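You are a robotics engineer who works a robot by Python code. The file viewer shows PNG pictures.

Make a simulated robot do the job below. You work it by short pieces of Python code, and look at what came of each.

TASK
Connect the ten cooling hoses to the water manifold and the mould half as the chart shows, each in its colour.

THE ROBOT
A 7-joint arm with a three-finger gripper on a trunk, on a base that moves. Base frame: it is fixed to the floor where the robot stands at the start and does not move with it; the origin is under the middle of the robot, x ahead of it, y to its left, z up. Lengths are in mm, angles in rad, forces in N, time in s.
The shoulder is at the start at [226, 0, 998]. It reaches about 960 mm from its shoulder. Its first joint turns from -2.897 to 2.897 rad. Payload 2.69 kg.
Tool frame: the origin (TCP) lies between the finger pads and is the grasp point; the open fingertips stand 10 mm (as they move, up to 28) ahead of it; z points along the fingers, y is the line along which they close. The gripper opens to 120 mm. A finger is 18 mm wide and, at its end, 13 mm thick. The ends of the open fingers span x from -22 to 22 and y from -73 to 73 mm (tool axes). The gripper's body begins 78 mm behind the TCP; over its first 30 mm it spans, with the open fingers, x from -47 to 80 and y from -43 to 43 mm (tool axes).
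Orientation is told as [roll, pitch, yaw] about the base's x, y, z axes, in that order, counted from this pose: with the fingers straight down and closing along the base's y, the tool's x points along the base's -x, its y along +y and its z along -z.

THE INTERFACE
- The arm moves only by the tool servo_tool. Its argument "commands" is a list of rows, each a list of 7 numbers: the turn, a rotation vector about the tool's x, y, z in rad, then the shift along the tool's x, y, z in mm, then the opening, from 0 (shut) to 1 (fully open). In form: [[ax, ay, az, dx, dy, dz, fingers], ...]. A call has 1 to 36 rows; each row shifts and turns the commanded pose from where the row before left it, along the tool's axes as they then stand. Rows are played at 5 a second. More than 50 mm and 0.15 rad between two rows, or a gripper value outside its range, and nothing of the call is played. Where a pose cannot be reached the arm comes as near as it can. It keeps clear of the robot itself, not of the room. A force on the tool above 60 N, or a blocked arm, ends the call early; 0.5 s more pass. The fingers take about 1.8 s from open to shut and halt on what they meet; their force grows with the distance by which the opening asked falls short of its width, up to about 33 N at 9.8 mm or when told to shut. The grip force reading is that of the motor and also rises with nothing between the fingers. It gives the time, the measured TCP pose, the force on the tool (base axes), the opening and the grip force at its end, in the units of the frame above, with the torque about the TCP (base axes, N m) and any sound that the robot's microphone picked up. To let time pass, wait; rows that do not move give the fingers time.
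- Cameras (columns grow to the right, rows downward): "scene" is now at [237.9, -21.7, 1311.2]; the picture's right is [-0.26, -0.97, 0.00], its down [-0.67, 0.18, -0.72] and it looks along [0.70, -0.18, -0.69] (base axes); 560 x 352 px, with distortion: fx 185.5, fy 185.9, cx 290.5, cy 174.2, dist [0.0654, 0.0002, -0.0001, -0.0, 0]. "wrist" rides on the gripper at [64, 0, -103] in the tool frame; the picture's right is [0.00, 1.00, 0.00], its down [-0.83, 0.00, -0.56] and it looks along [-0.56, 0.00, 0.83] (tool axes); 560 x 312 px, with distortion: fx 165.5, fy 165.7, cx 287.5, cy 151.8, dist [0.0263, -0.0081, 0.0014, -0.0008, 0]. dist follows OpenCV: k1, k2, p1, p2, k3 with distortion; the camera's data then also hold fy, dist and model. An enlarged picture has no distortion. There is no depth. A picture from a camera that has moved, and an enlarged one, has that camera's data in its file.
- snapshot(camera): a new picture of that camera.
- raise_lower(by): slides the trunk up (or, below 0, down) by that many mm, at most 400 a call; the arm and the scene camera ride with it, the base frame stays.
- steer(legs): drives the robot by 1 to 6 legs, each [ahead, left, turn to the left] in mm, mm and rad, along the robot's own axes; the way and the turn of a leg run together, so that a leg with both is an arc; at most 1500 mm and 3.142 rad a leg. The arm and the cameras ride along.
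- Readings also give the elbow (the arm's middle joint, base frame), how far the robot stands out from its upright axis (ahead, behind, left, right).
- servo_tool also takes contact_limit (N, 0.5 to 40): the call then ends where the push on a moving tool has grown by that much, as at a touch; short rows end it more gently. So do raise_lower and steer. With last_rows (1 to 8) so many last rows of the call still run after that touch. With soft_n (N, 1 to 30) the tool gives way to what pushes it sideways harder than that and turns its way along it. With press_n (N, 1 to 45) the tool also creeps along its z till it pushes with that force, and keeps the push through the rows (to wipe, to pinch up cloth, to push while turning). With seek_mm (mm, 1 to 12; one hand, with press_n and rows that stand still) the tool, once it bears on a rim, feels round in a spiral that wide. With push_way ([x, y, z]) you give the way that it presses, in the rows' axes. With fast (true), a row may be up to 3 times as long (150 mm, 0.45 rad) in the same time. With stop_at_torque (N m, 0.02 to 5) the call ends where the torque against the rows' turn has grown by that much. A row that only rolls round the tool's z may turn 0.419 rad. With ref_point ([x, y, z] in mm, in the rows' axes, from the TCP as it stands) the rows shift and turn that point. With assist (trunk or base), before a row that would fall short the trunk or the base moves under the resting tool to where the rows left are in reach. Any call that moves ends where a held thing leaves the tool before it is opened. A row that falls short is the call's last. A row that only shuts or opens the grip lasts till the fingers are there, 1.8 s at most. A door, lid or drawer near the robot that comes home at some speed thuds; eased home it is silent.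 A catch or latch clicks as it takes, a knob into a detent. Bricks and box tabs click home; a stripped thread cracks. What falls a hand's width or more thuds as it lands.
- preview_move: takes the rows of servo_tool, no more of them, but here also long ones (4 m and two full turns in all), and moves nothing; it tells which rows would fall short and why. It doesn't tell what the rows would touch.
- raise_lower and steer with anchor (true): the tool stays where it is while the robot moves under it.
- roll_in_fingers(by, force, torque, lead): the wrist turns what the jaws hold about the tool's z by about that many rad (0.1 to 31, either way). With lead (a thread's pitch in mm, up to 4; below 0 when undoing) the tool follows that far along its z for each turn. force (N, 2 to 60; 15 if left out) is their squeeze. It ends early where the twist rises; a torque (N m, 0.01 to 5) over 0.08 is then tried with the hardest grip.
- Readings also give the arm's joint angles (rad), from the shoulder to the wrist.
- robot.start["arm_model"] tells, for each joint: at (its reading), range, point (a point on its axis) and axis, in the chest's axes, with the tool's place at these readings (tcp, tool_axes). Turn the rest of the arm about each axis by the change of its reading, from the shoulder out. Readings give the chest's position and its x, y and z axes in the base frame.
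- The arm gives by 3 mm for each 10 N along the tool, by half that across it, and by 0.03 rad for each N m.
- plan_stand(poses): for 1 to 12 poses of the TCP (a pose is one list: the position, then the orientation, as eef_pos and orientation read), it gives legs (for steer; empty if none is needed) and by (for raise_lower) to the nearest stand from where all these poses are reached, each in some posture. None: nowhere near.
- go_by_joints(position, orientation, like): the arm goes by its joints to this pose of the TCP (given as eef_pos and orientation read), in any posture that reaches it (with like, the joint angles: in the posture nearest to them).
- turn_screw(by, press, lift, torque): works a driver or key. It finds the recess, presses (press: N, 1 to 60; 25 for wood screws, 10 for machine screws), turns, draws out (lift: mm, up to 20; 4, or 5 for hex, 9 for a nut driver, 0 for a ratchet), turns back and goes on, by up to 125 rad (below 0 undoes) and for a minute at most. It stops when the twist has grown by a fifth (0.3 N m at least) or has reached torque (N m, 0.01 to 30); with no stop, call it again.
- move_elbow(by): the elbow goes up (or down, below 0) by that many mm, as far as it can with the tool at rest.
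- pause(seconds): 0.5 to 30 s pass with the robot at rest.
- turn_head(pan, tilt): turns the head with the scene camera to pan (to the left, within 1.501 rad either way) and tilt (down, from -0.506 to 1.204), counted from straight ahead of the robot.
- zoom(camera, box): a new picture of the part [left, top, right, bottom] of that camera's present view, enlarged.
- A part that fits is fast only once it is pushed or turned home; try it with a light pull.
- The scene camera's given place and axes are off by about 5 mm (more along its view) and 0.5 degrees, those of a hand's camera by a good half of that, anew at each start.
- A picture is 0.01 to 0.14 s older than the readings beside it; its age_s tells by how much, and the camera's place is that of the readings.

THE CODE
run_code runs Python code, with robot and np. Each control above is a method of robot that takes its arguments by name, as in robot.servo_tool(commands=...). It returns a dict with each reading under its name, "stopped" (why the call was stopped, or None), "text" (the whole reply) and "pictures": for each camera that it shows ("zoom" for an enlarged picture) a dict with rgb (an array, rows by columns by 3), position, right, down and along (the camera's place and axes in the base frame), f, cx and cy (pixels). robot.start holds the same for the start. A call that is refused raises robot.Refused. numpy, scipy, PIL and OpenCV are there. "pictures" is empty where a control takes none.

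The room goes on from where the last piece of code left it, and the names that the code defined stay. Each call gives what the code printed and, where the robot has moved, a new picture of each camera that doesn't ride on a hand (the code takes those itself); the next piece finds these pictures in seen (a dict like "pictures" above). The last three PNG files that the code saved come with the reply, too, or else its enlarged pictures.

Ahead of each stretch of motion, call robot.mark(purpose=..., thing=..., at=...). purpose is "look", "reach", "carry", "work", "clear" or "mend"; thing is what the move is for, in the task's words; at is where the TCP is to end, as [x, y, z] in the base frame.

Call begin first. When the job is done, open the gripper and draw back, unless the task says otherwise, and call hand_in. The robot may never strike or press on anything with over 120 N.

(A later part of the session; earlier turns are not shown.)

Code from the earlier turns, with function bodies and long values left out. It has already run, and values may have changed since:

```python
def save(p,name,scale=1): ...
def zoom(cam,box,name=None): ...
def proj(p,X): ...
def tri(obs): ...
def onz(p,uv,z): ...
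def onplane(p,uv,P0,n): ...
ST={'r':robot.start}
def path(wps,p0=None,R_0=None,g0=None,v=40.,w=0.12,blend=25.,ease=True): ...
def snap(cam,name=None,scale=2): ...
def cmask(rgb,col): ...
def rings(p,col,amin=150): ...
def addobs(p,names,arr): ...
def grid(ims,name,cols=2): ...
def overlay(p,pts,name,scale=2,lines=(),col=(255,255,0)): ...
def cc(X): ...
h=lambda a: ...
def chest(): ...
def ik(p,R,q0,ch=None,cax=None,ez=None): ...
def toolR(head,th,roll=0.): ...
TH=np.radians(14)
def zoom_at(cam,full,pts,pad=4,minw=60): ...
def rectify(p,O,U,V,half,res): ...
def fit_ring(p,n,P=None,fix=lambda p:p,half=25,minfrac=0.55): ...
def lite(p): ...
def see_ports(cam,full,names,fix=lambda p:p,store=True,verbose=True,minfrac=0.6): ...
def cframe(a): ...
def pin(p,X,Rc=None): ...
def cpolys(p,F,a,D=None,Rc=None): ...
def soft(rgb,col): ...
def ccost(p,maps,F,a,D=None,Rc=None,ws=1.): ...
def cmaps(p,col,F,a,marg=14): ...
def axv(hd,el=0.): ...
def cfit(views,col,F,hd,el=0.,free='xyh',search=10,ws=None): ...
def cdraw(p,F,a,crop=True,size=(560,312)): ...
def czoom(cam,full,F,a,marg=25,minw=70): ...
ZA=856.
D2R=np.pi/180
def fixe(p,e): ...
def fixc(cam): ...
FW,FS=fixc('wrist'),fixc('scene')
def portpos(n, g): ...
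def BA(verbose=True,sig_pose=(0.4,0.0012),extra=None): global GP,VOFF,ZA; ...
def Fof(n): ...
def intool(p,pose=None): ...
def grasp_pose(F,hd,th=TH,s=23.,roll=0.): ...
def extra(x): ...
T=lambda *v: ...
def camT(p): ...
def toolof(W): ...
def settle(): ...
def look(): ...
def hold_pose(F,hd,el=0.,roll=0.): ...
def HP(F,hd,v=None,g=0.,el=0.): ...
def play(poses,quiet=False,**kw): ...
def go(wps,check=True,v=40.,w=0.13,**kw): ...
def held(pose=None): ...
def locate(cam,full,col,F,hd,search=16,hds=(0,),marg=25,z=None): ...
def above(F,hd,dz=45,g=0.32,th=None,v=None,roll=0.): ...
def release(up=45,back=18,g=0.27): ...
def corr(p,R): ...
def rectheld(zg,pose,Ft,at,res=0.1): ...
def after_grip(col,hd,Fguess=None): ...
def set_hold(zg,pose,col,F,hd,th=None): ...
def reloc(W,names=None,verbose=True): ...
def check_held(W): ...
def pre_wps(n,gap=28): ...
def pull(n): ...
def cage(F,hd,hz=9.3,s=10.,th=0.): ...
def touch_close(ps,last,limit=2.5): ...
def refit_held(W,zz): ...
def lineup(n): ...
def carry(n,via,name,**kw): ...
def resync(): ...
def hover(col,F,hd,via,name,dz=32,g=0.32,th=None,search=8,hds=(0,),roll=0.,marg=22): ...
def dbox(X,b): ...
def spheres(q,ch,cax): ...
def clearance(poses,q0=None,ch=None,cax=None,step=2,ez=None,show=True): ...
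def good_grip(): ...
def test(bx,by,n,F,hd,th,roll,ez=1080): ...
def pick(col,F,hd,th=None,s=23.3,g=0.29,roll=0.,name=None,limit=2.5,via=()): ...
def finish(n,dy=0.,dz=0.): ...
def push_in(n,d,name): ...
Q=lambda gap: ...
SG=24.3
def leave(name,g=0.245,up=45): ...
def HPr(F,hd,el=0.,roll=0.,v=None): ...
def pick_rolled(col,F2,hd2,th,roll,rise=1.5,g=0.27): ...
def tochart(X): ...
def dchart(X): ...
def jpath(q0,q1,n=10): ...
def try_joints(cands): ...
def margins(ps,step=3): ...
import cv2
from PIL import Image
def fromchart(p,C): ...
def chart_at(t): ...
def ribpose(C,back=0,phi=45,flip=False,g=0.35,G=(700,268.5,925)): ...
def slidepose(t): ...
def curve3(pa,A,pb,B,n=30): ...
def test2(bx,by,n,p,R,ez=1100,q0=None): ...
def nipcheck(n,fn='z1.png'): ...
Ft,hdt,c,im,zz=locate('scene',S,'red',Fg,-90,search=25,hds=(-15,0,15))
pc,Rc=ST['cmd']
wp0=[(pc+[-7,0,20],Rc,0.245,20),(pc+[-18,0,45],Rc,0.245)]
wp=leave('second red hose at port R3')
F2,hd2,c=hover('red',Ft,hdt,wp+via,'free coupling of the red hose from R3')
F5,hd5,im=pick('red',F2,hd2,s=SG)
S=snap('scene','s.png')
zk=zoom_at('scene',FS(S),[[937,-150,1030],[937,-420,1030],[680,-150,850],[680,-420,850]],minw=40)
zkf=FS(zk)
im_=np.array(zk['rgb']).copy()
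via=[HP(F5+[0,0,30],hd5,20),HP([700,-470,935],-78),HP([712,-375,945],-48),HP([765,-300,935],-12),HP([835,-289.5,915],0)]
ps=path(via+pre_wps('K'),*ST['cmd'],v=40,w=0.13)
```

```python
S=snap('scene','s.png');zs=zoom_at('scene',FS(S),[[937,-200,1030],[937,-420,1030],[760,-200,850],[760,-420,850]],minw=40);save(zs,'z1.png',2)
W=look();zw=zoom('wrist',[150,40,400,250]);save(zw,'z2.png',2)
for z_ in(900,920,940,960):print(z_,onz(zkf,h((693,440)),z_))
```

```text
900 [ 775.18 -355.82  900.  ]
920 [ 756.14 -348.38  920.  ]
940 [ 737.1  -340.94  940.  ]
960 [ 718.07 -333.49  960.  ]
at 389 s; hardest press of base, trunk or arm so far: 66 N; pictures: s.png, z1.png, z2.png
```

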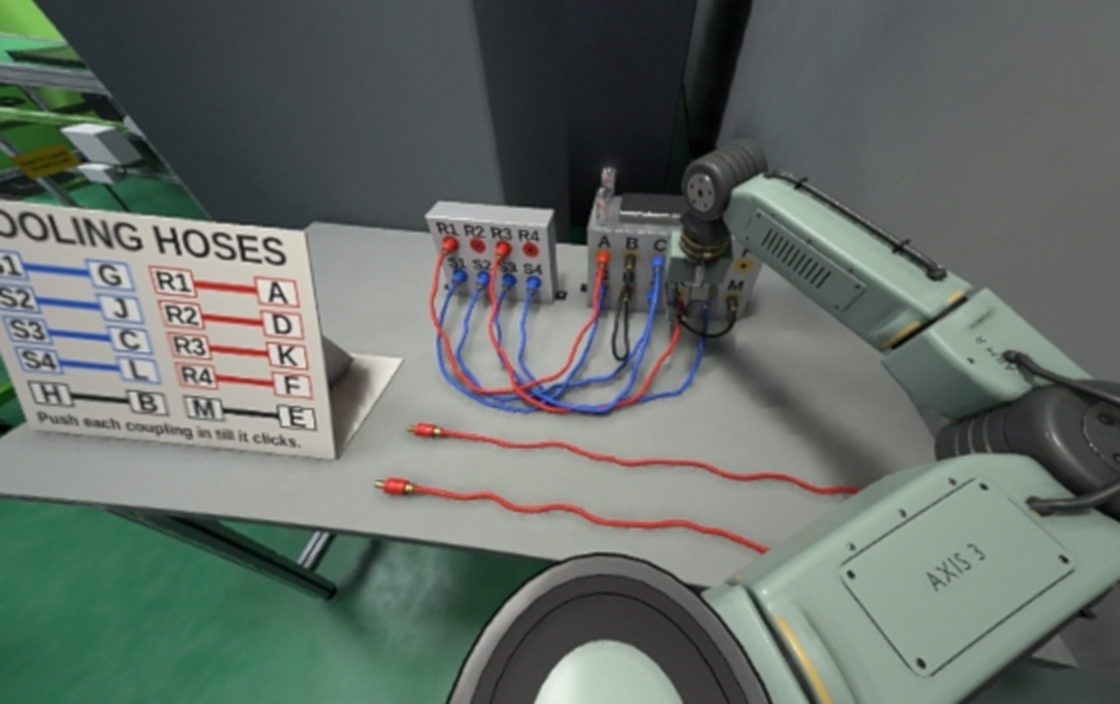

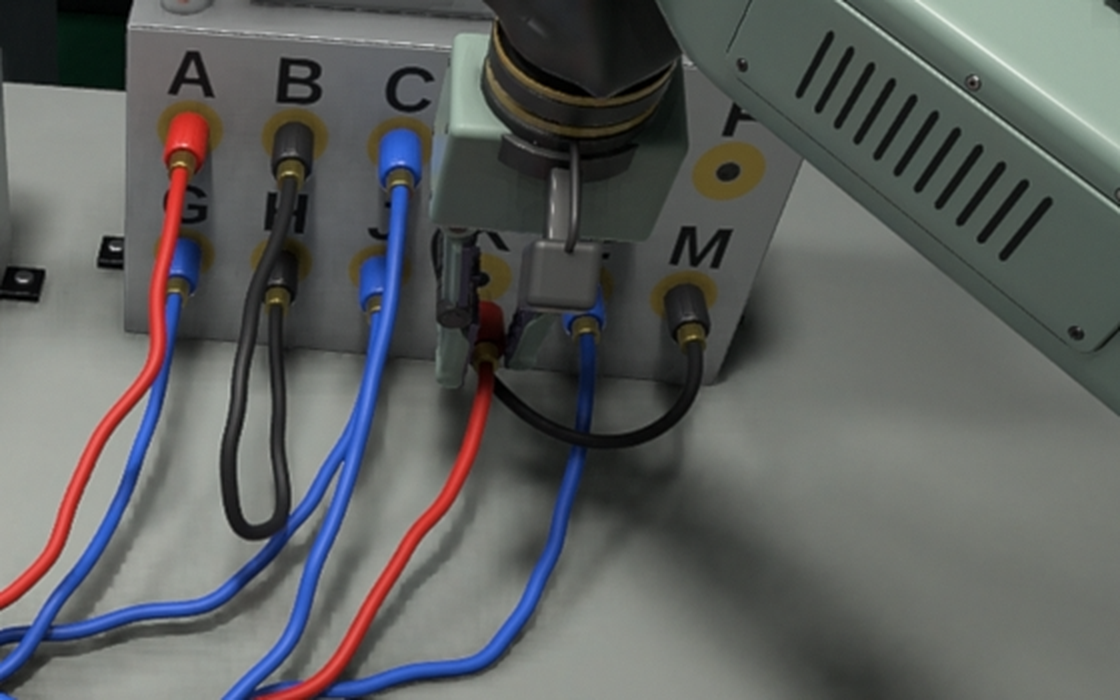

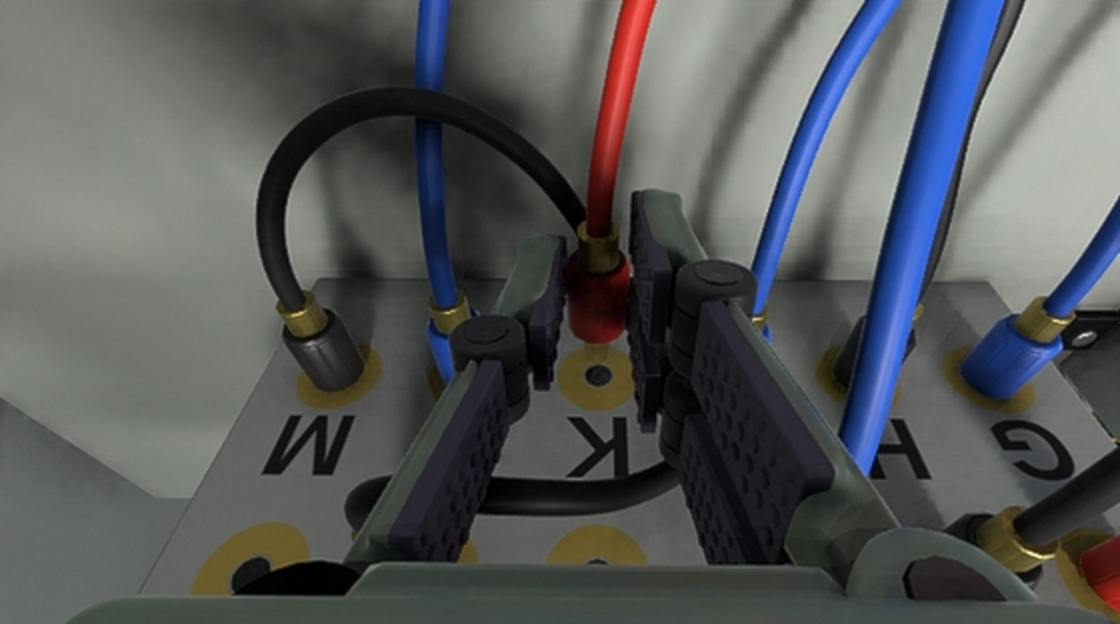

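```python
wps=[HP([835,-289.5,915],0,v=30),HP([765,-298,932],-6,v=30),HP([700,-305,938],-10,v=30)]
robot.mark(purpose='mend',thing='black M-E loop caught on the red coupling',at=list(map(float,wps[-1][0])))
r=go(wps)
W=look();save(W,'w.png',2)
S=snap('scene','s.png');zs=zoom_at('scene',FS(S),[[937,-150,1030],[937,-420,1030],[600,-150,850],[600,-420,850]],minw=40);save(zs,'z1.png',2)
```

```text
time_s=391.2 | eef_pos=[669.8, -299.7, 962.1] | orientation=[0.004, -0.248, -0.177] | wrist_force=[-0.4, -0.1, 0.5] | torque=[-0.03, -0.05, 0.01] | gripper_width=19.1 | grasp_force=32.8 | joint angles=[1.539, 1.682, -1.061, 2.41, 1.81, -1.702, 1.094] | elbow=[387.6, -554.7, 1087.1]
   > joints allow a turn about the tool's z of: [1.92, -4.014]
   > hardest press of base, trunk or arm so far: 66 N
   > stops so far: 1
at 391 s; hardest press of base, trunk or arm so far: 66 N; pictures: scene, w.png, s.png, z1.png
```

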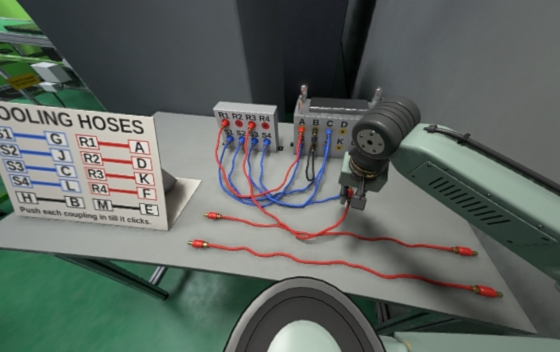

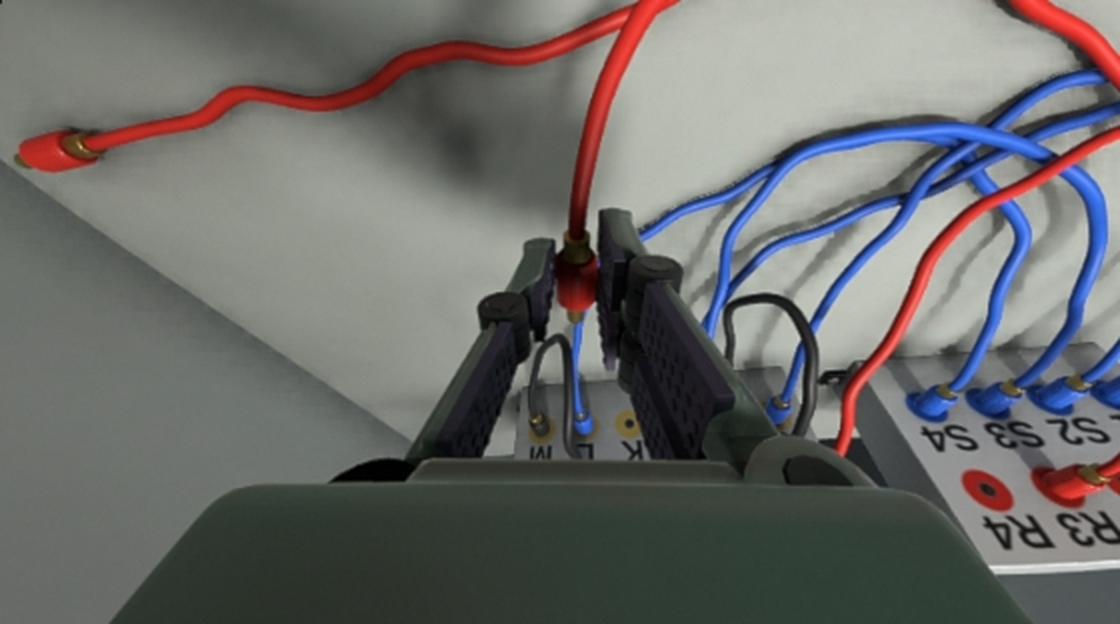

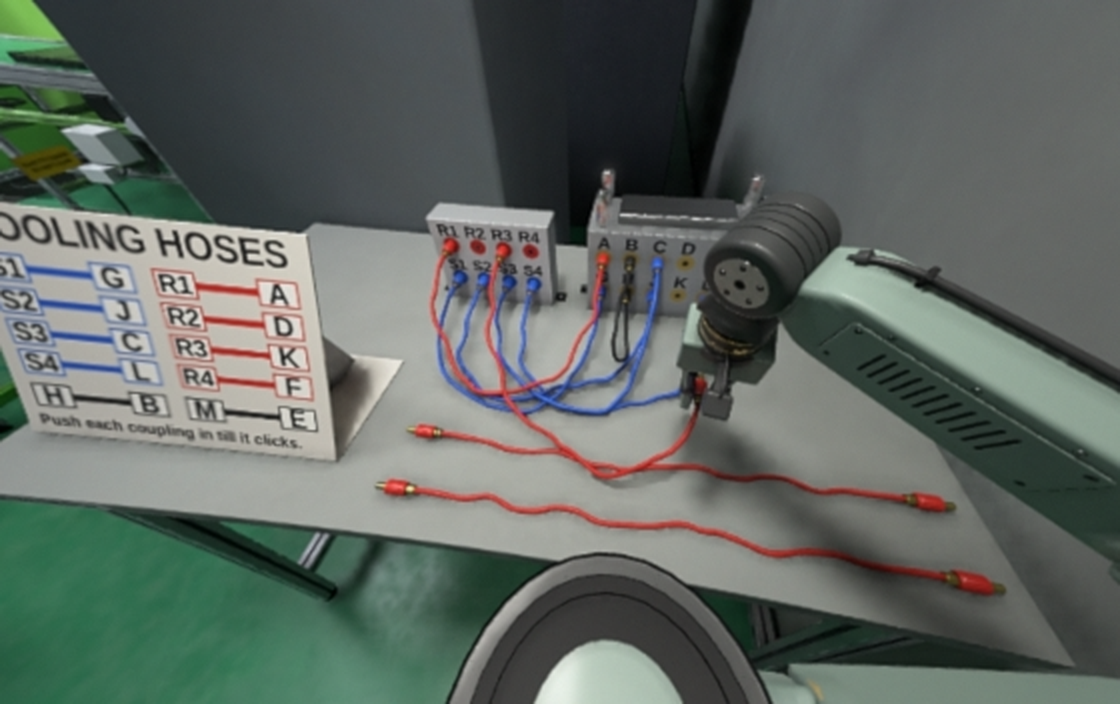

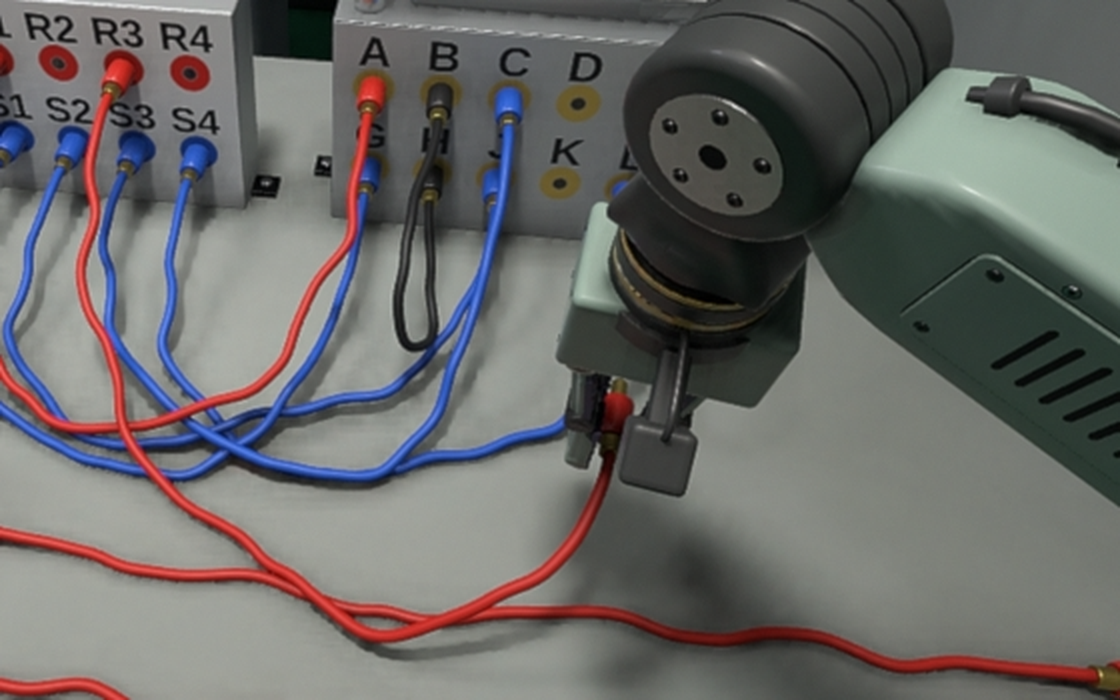

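```python
X,e=tri([(zkf,h((693,440))),(FW(W),h((555,338)))]);print('apex',X,e)
for x_ in(780,820,860): print(onplane(FW(W),h((568,380)),[x_,0,0],[1,0,0]))
via=[HP([722,-283,935],0,v=30),HP([790,-284,925],0,v=30),HP([840,-288,912],0,v=30)]
d=carry('K',via,'red hose from R3')
off_=nipcheck('K','z2.png')
```

```text
apex [ 736.59 -333.51  936.41] [8.3, 8.3]
[ 780.   -326.62  935.93]
[ 820.   -334.68  913.11]
[ 860.   -342.73  890.29]
time_s=393.4 | eef_pos=[879.4, -289.8, 930.1] | orientation=[0.004, -0.244, -0.007] | wrist_force=[-0.2, -0.6, -0.6] | torque=[0.01, -0.01, -0.02] | gripper_width=19.1 | grasp_force=33.0 | joint angles=[1.098, 1.686, -1.333, 1.808, 1.578, -1.588, 0.73] | elbow=[538.9, -503.4, 1082.0]
   > joints allow a turn about the tool's z of: [2.269, -3.665]
   > hardest press of base, trunk or arm so far: 66 N
   > stops so far: 1
reloc ['G', 'K', 'A', 'F'] shift [-1.17 -1.44  0.58] rot [-0.68 -0.68 -0.91] cost 1.5
K tip to port [11.74  1.06 -0.42] axis [999.99  -1.59   3.56] pose-cmd [ 0.18 -0.97  0.26]
in-hand change: along 0.0 side 0.3 yaw 0.3 deg, tip side 0.5 -671
nipple edges -4.8 4.2 offset -0.3
at 393 s; hardest press of base, trunk or arm so far: 66 N; pictures: scene, w.png, z1.png, z2.png
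```

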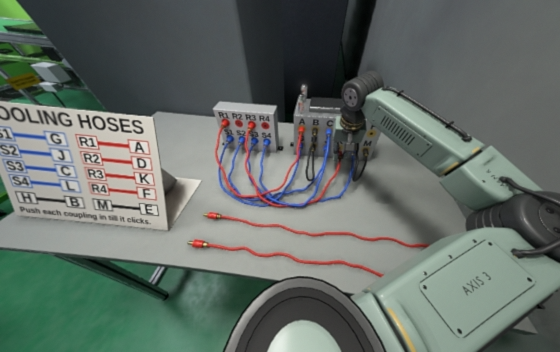

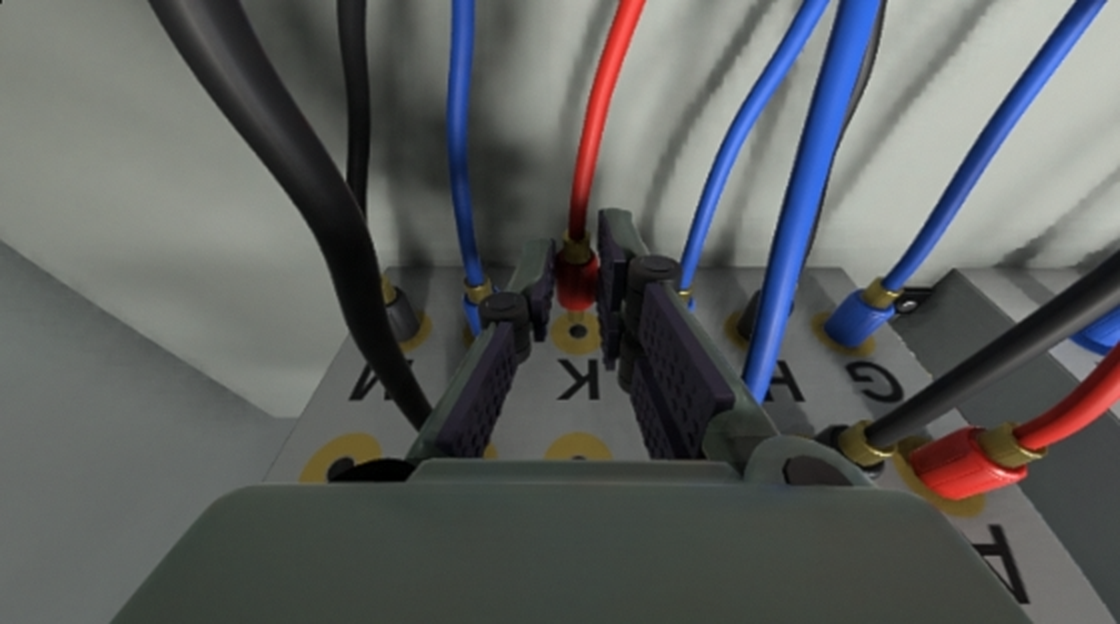

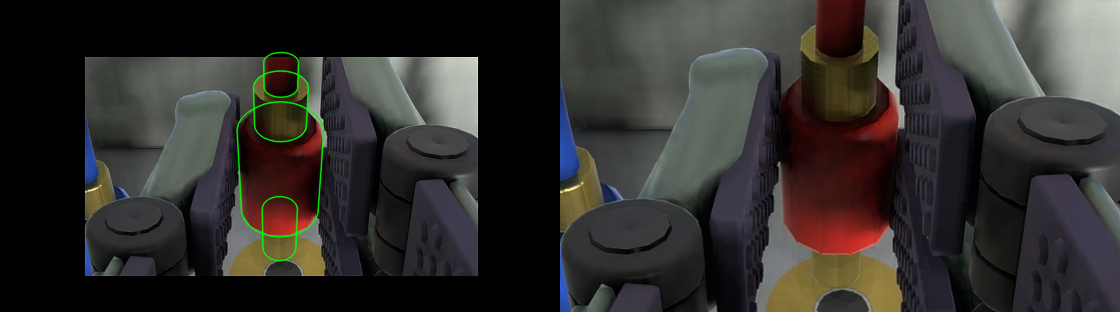

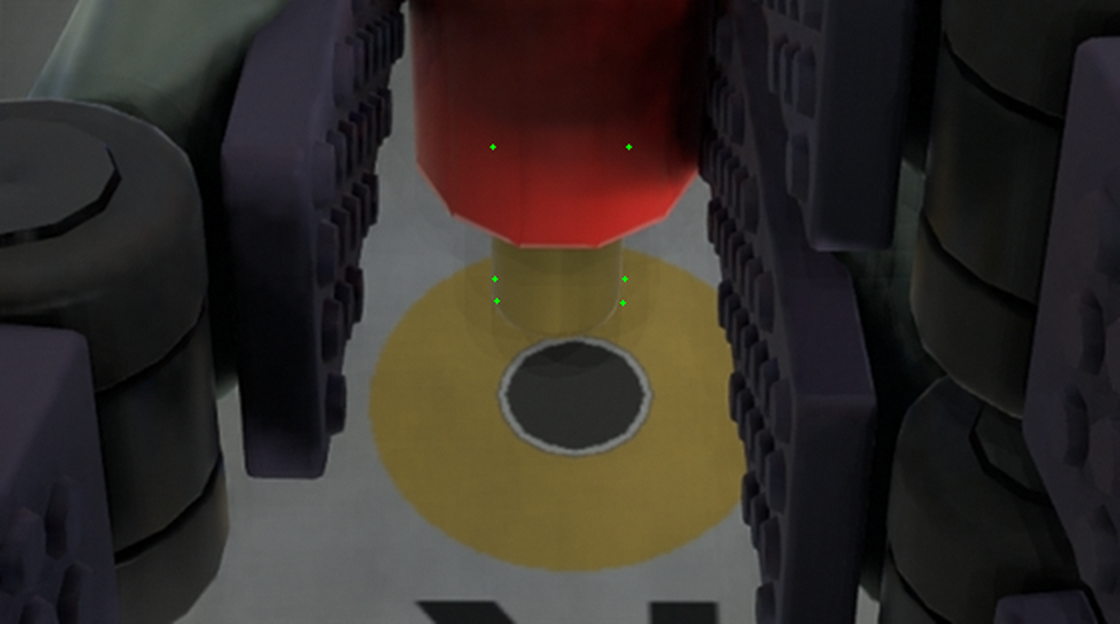

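```python
ok=push_in('K',d+[0,-off_,0],'red hose from R3');print(ok)
W=look();save(W,'w.png',2)
S=snap('scene','s.png')
Fl2,hl2,c,im,zz=locate('scene',S,'red',np.array([614,95,ZA]),90,search=15,hds=(-10,0,10));print(Fl2,hl2,c);grid([im,zz['rgb']],'z1.png')
```

```text
time_s=396.6 | eef_pos=[908.7, -288.6, 928.6] | orientation=[0.003, -0.231, -0.003] | wrist_force=[-12.2, 0.8, -2.5] | torque=[-0.02, 0.32, 0.0] | gripper_width=19.1 | grasp_force=33.1 | joint angles=[1.018, 1.682, -1.347, 1.682, 1.566, -1.599, 0.679] | elbow=[561.8, -487.6, 1079.1]
   > joints allow a turn about the tool's z of: [2.269, -3.665]
   > heard: snap
   > hardest press of base, trunk or arm so far: 66 N
   > stops so far: 1
pull force [9.93, 0.47, -2.27] gap [ 0.85 -0.36  1.07] []
True
[614.72  93.93 860.06] 89.56901874680618 -788.1729254307214
at 398 s; hardest press of base, trunk or arm so far: 66 N; pictures: scene, w.png, s.png, z1.png
```

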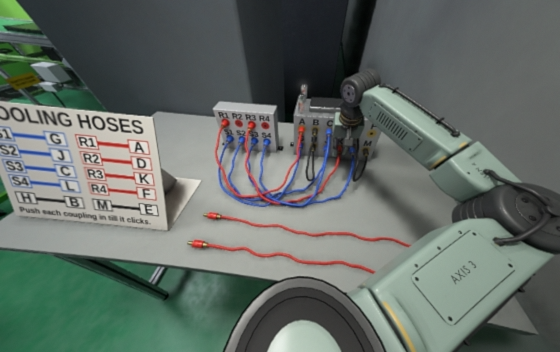

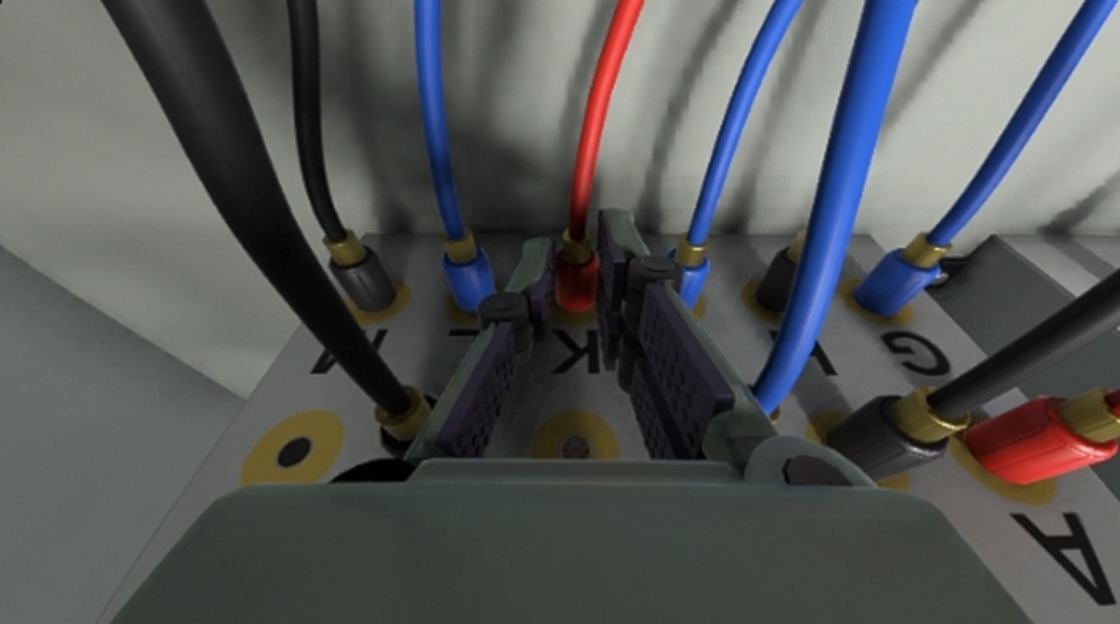

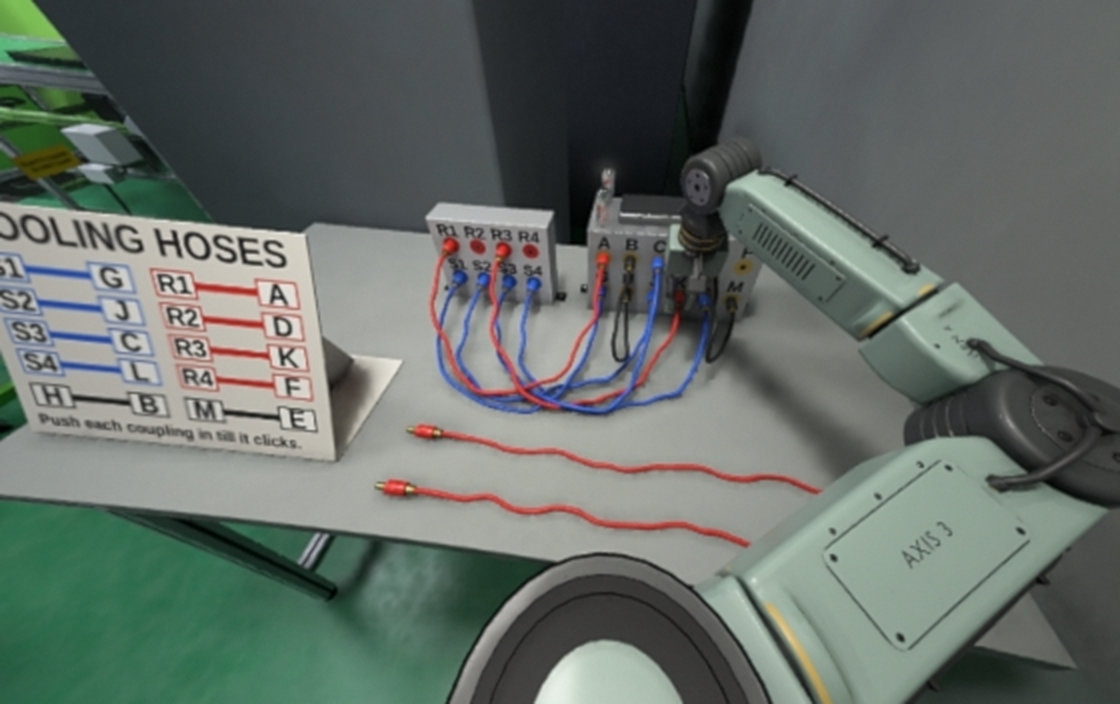

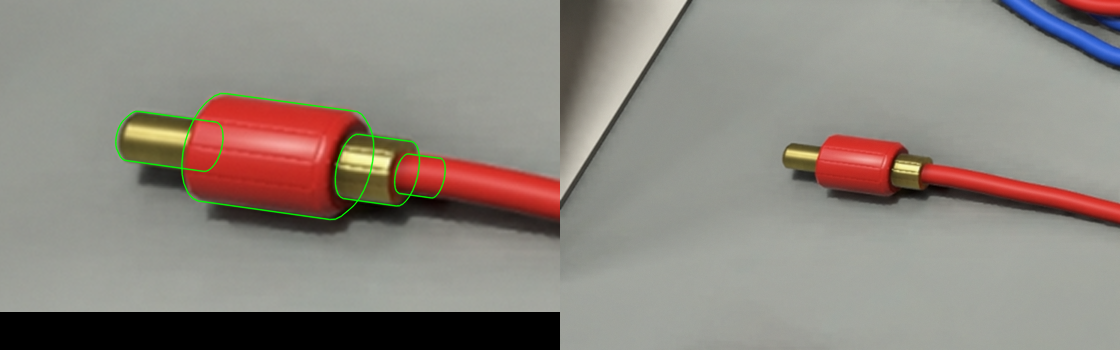

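```python
pc,Rc=ST['cmd'];wp0=[(pc+[-7,0,20],Rc,0.245,20),(pc+[-18,0,45],Rc,0.245)]
via=[(np.array([855,-286,1045.]),Rc,0.245),(np.array([760,-160,1040.]),toolR(35*D2R,TH),0.3),(np.array([650,0,975.]),toolR(78*D2R,TH),0.32)]
ps=path(wp0+via+[above(Fl2,hl2,57),above(Fl2,hl2,0)],*ST['cmd'],v=40,w=0.13);clearance(ps,step=1);margins(ps)
wp=leave('red hose at port K')
F2,hd2,c=hover('red',Fl2,hl2,wp+via,'left coupling of the third red hose')
```

```text
ik err 0.0 max|q| [1.09 1.81 1.34 2.33 1.93 1.75 0.71] {'mould': (10, 'body'), 'pinFR': (58, 'body'), 'plate': (33, 'body')}
[ 902. -289.  931.] [ 1.04  1.68 -1.34  1.72  1.56 -1.6   0.7 ] elbow [ 557. -492. 1078.] wrist [ 845. -289. 1159.] 0.0
[ 880. -288.  984.] [ 1.07  1.75 -1.25  1.74  1.65 -1.67  0.71] elbow [ 546. -494. 1105.] wrist [ 824. -289. 1213.] 0.0
[ 826. -247. 1043.] [ 1.09  1.8  -1.1   1.85  1.79 -1.75  0.66] elbow [ 535. -494. 1129.] wrist [ 770. -258. 1272.] 0.0
[ 764. -164. 1038.] [ 1.02  1.77 -1.02  2.03  1.89 -1.74  0.53] elbow [ 554. -484. 1119.] wrist [ 716. -196. 1267.] 0.0
[ 704.  -79. 1007.] [ 0.88  1.72 -1.03  2.19  1.93 -1.68  0.42] elbow [ 595. -454. 1103.] wrist [ 673. -126. 1235.] 0.0
[646.   9. 970.] [ 0.66  1.69 -1.1   2.27  1.9  -1.6   0.31] elbow [ 648. -392. 1090.] wrist [ 635.  -47. 1198.] 0.0
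[615.  65. 896.] [ 0.49  1.62 -1.3   2.32  1.73 -1.5   0.29] elbow [ 679. -341. 1058.] wrist [ 614.    8. 1124.] 0.0
[615.  65. 883.] [ 0.5   1.61 -1.33  2.33  1.69 -1.48  0.29] elbow [ 679. -342. 1052.] wrist [ 614.    8. 1111.] 0.0
time_s=402.8 | eef_pos=[614.8, 64.7, 917.0] | orientation=[0.0, -0.245, 1.565] | wrist_force=[-0.5, 0.4, -0.2] | torque=[-0.02, 0.03, -0.02] | gripper_width=38.0 | grasp_force=0.1 | joint angles=[0.494, 1.663, -1.255, 2.3, 1.784, -1.504, 0.278] | elbow=[677.5, -342.8, 1073.7]
   > joints allow a turn about the tool's z of: [2.793, -3.316]
   > hardest press of base, trunk or arm so far: 66 N
   > stops so far: 1
pose-cmd [-1.05 -0.7   1.17] eef-cmd [ 0.3  -0.52  2.05]
seen [613.87  94.   859.62] 89.8 -796
at 403 s; hardest press of base, trunk or arm so far: 66 N; pictures: scene, w.png, z1.png
```

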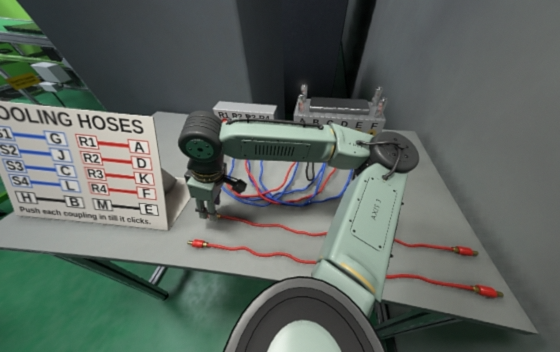

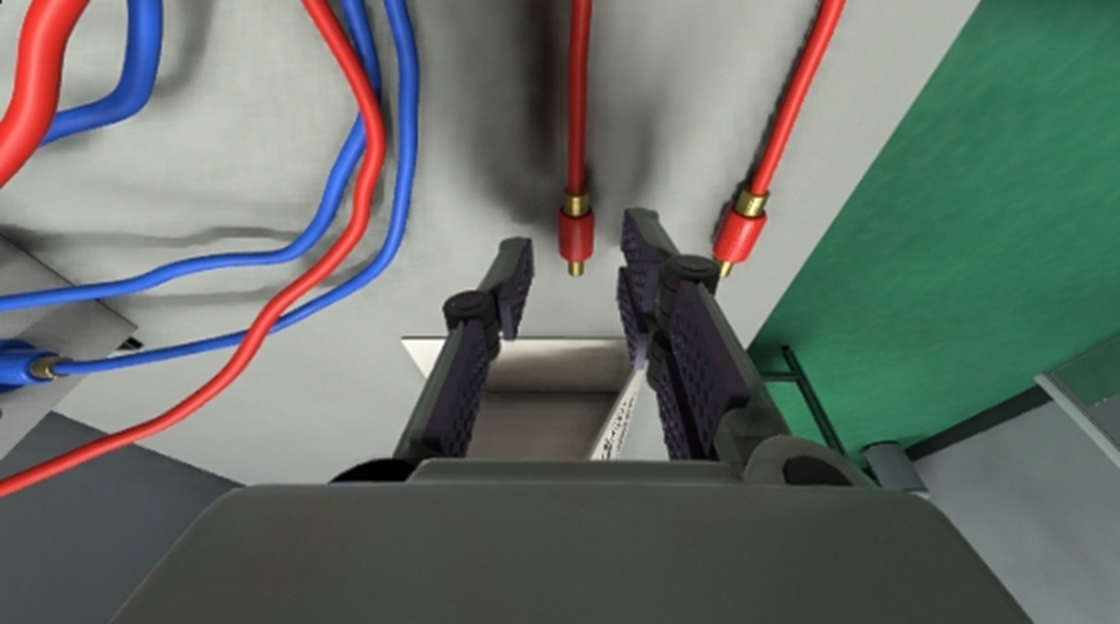

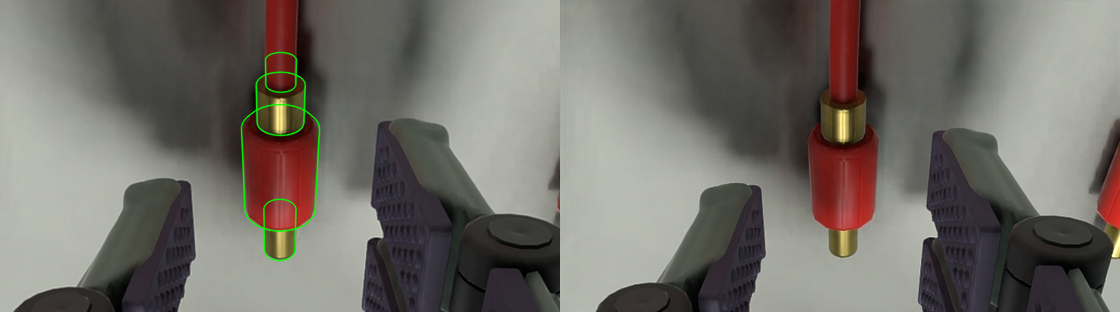

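```python
F5,hd5,im=pick('red',F2,hd2,s=SG);print(good_grip())
if good_grip():
    via=[HP(F5+[0,0,30],hd5,20),HP([640,88,975],70),HP([730,86,1015],30),HP([830,90,1003],5)]
    ps=path(via+pre_wps('R2'),*ST['cmd'],v=40,w=0.13);clearance(ps,step=1)
    d=carry('R2',via,'third red hose');off_=nipcheck('R2','z2.png')
else: grid([im],'z1.png')
```

```text
time_s=406.5 | eef_pos=[615.6, 64.8, 883.2] | orientation=[0.008, -0.243, 1.563] | wrist_force=[0.5, -0.4, 0.7] | torque=[0.02, -0.02, 0.02] | gripper_width=19.2 | grasp_force=32.2 | joint angles=[0.506, 1.628, -1.337, 2.321, 1.714, -1.464, 0.272] | elbow=[676.3, -345.8, 1056.5]
   > mean force: [0.12, 0.12, 0.15]
   > joints allow a turn about the tool's z of: [2.793, -3.142]
   > a touch in row 10; it went on from row 14
   > hardest press of base, trunk or arm so far: 66 N
   > stops so far: 1
held F [615.48  94.86 858.24] hd 89.3 cost -692 | tool F [-24.4    0.17  29.47] a [-970.28   -7.42  241.87] s 25.1 zg 23.4 | free fit [-25.22   0.21  30.94] TCP z 880.9 cmd z 882.1
True
ik err 0.0 max|q| [0.51 2.05 1.52 2.32 1.93 1.59 1.29] {'manifold': (68, 'body'), 'chart': (66, 'body')}
time_s=410.3 | eef_pos=[878.2, 89.3, 999.9] | orientation=[0.003, -0.243, 0.005] | wrist_force=[1.0, 0.0, -0.9] | torque=[-0.01, 0.01, -0.02] | gripper_width=19.2 | grasp_force=33.1 | joint angles=[0.209, 1.901, -1.424, 1.424, 1.649, -1.676, 1.23] | elbow=[685.1, -237.7, 1151.6]
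   > joints allow a turn about the tool's z of: [1.745, -4.189]
   > hardest press of base, trunk or arm so far: 66 N
   > stops so far: 1
reloc ['S3', 'S4', 'R2', 'R4'] shift [-0.72  0.82  0.77] rot [0.39 0.62 0.01] cost 0.9
R2 tip to port [12.41  0.64 -0.5 ] axis [1000.     -1.02    0.41] pose-cmd [-0.42 -0.48  0.48]
in-hand change: along -0.1 side 0.2 yaw 1.3 deg, tip side 0.9 -616
nipple edges -4.2 5.0 offset 0.4
at 410 s; hardest press of base, trunk or arm so far: 66 N; pictures: scene, w.png, z1.png, z2.png
```

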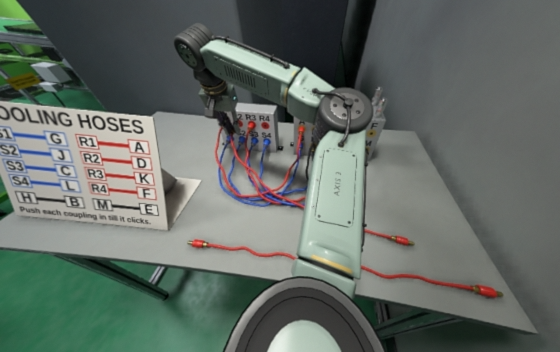

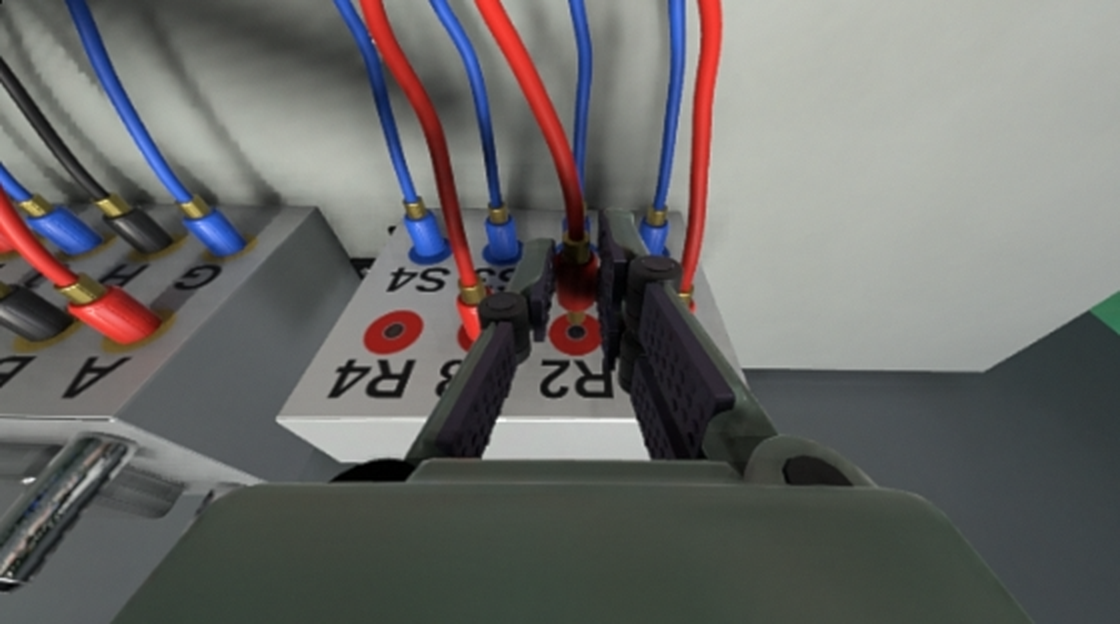

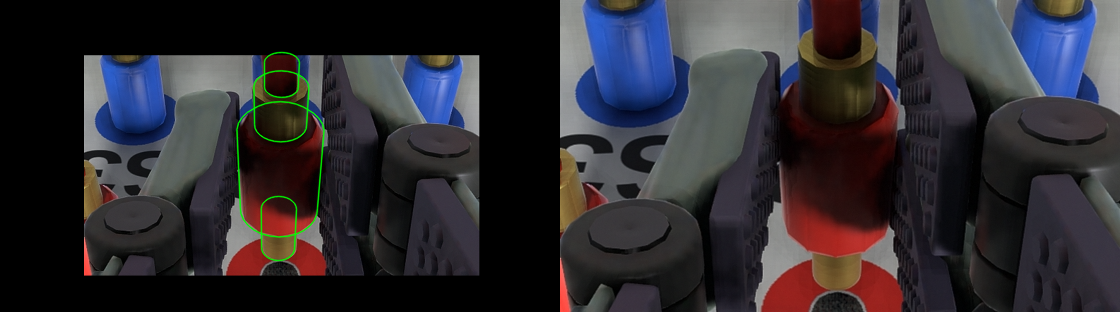

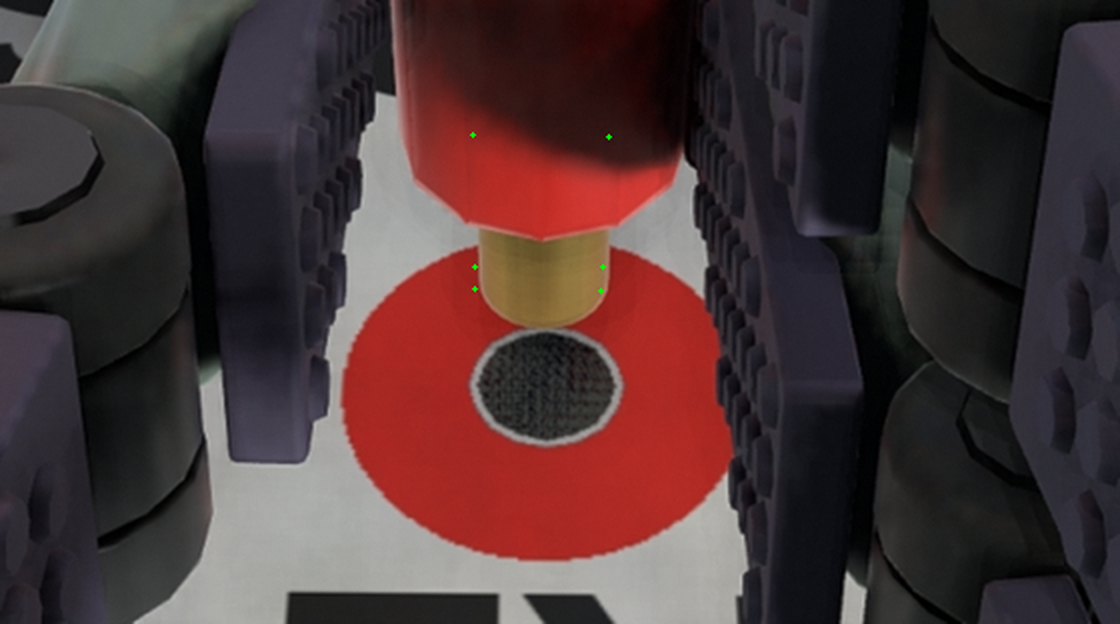

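```python
ok=push_in('R2',d+[0,-off_,0],'third red hose');print(ok)
W=look();save(W,'w.png',2)
S=snap('scene','s.png');Fg=onz(FS(S),h((810,481)),ZA);print(Fg)
Ft,hdt,c,im,zz=locate('scene',S,'red',Fg,-100,search=25,hds=(-15,0,15));print(Ft,hdt,c);grid([im,zz['rgb']],'z1.png')
```

```text
time_s=413.8 | eef_pos=[909.0, 90.7, 997.4] | orientation=[0.005, -0.231, 0.006] | wrist_force=[-13.5, -1.5, -1.9] | torque=[-0.05, 0.33, -0.09] | gripper_width=19.2 | grasp_force=32.7 | joint angles=[0.159, 1.88, -1.44, 1.285, 1.625, -1.682, 1.134] | elbow=[687.4, -222.5, 1144.7]
   > joints allow a turn about the tool's z of: [1.92, -4.014]
   > heard: snap
   > hardest press of base, trunk or arm so far: 66 N
   > stops so far: 1
pull force [10.23, 2.04, -1.59] gap [-0.04  0.36  1.64] []
True
[ 619.   -455.63  860.06]
[ 616.13 -446.84  860.06] -102.27313804793026 -928.9455564974602
at 415 s; hardest press of base, trunk or arm so far: 66 N; pictures: scene, w.png, s.png, z1.png
```

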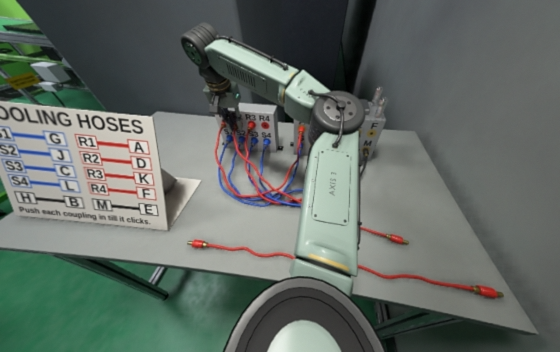

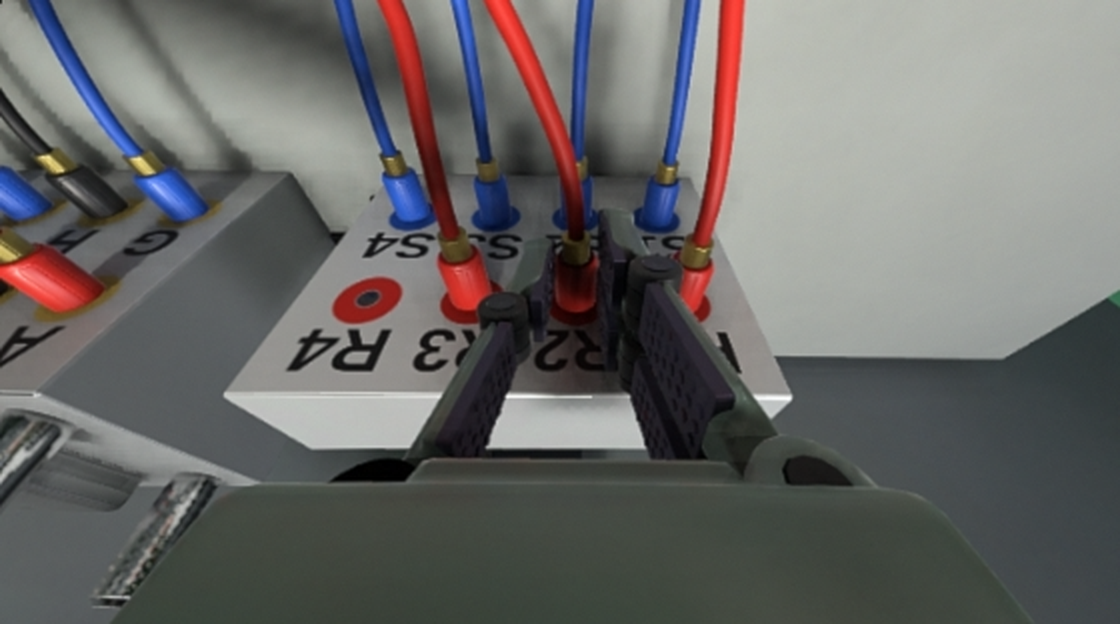

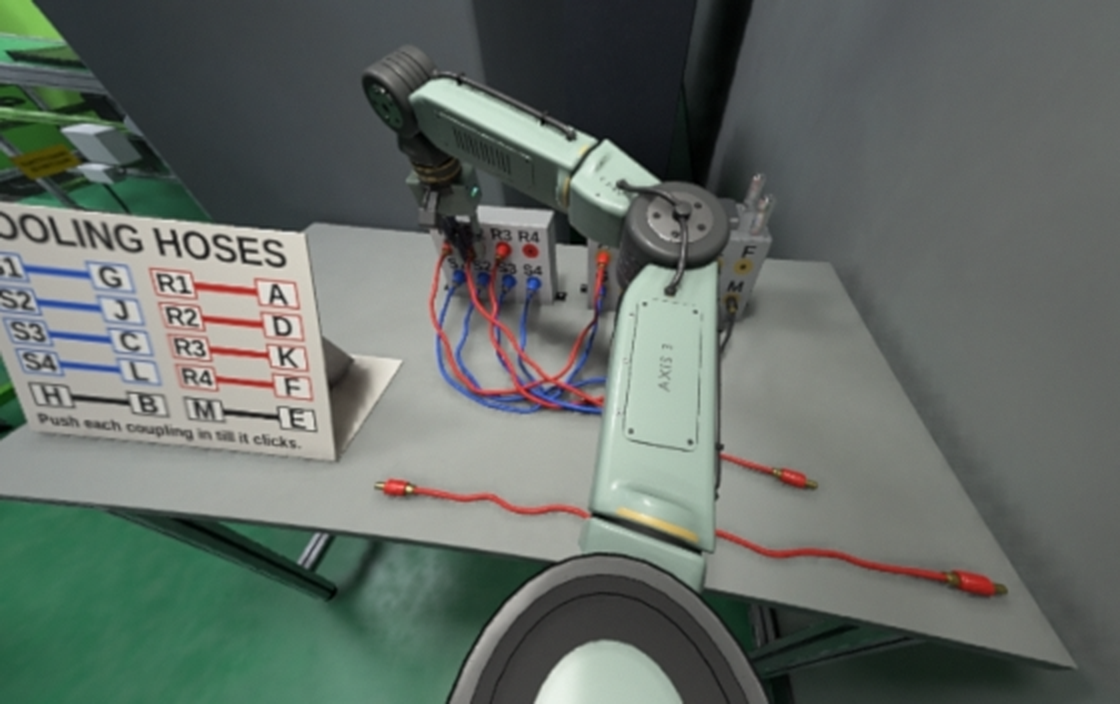

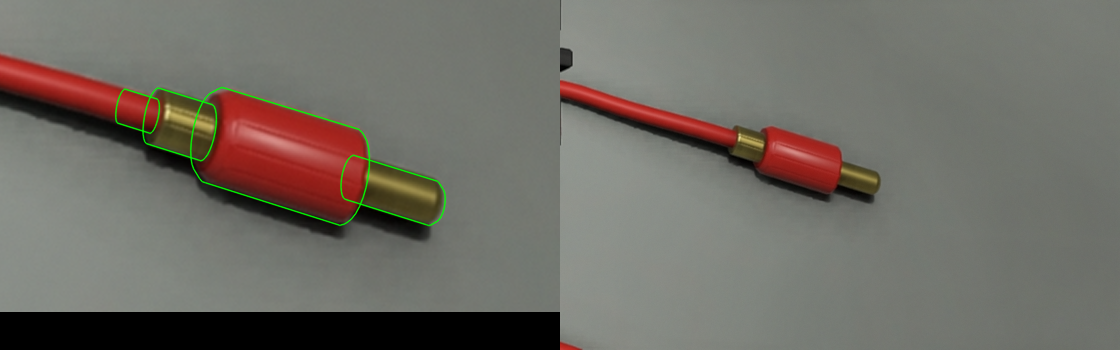

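```python
pc,Rc=ST['cmd'];wp0=[(pc+[-7,0,20],Rc,0.245,20),(pc+[-18,0,45],Rc,0.245)]
via=[(np.array([815,10,1050.]),toolR(-18*D2R,TH),0.3),(np.array([675,-235,990.]),toolR(-72*D2R,TH),0.32)]
ps=path(wp0+via+[above(Ft,hdt,57),above(Ft,hdt,0)],*ST['cmd'],v=40,w=0.13);clearance(ps,step=1);margins(ps)
wp=leave('third red hose at port R2')
F2,hd2,c=hover('red',Ft,hdt,wp+via,'free coupling of the red hose from R2')
```

```text
ik err 0.0 max|q| [1.71 1.99 1.42 2.36 1.96 1.87 2.43] {'manifold': (59, 'body'), 'wall': (61, 'elbow')}
[ 901.   90. 1001.] [ 0.18  1.88 -1.42  1.33  1.62 -1.68  1.17] elbow [ 689. -228. 1145.] wrist [ 844.   88. 1229.] 0.0
[ 878.   79. 1038.] [ 0.21  1.94 -1.37  1.38  1.67 -1.74  1.24] elbow [ 680. -238. 1166.] wrist [ 821.   80. 1267.] 0.0
[ 805.   -8. 1045.] [ 0.49  2.   -1.27  1.73  1.8  -1.81  1.69] elbow [ 650. -323. 1187.] wrist [ 752.   13. 1273.] 0.0
[ 747. -109. 1021.] [ 0.79  1.99 -1.2   2.02  1.9  -1.82  2.08] elbow [ 598. -409. 1188.] wrist [ 706.  -69. 1249.] 0.0
[ 689. -211.  996.] [ 1.13  1.95 -1.13  2.24  1.97 -1.83  2.36] elbow [ 518. -485. 1177.] wrist [ 667. -158. 1224.] 0.0
[ 651. -320.  967.] [ 1.46  1.86 -1.14  2.33  1.91 -1.85  2.43] elbow [ 417. -537. 1145.] wrist [ 647. -263. 1195.] 0.0
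[ 623. -414.  923.] [ 1.71  1.77 -1.26  2.33  1.76 -1.83  2.41] elbow [ 333. -554. 1111.] wrist [ 635. -359. 1152.] 0.0
[ 622. -419.  883.] [ 1.72  1.72 -1.37  2.36  1.66 -1.79  2.43] elbow [ 330. -558. 1091.] wrist [ 634. -363. 1111.] 0.0
time_s=419.9 | eef_pos=[620.9, -419.1, 916.1] | orientation=[-0.005, -0.242, -1.789] | wrist_force=[-0.3, -0.1, -0.8] | torque=[0.03, 0.03, 0.0] | gripper_width=37.4 | grasp_force=0.1 | joint angles=[1.735, 1.826, -1.307, 2.327, 1.777, -1.763, 2.403] | elbow=[323.1, -550.2, 1127.3]
   > joints allow a turn about the tool's z of: [0.524, -5.411]
   > hardest press of base, trunk or arm so far: 66 N
   > stops so far: 1
pose-cmd [-1.53 -0.72  1.24] eef-cmd [-1.33 -0.31  1.15]
seen [ 616.07 -448.6   860.1 ] -102.1 -831
at 420 s; hardest press of base, trunk or arm so far: 66 N; pictures: scene, w.png, z1.png
```

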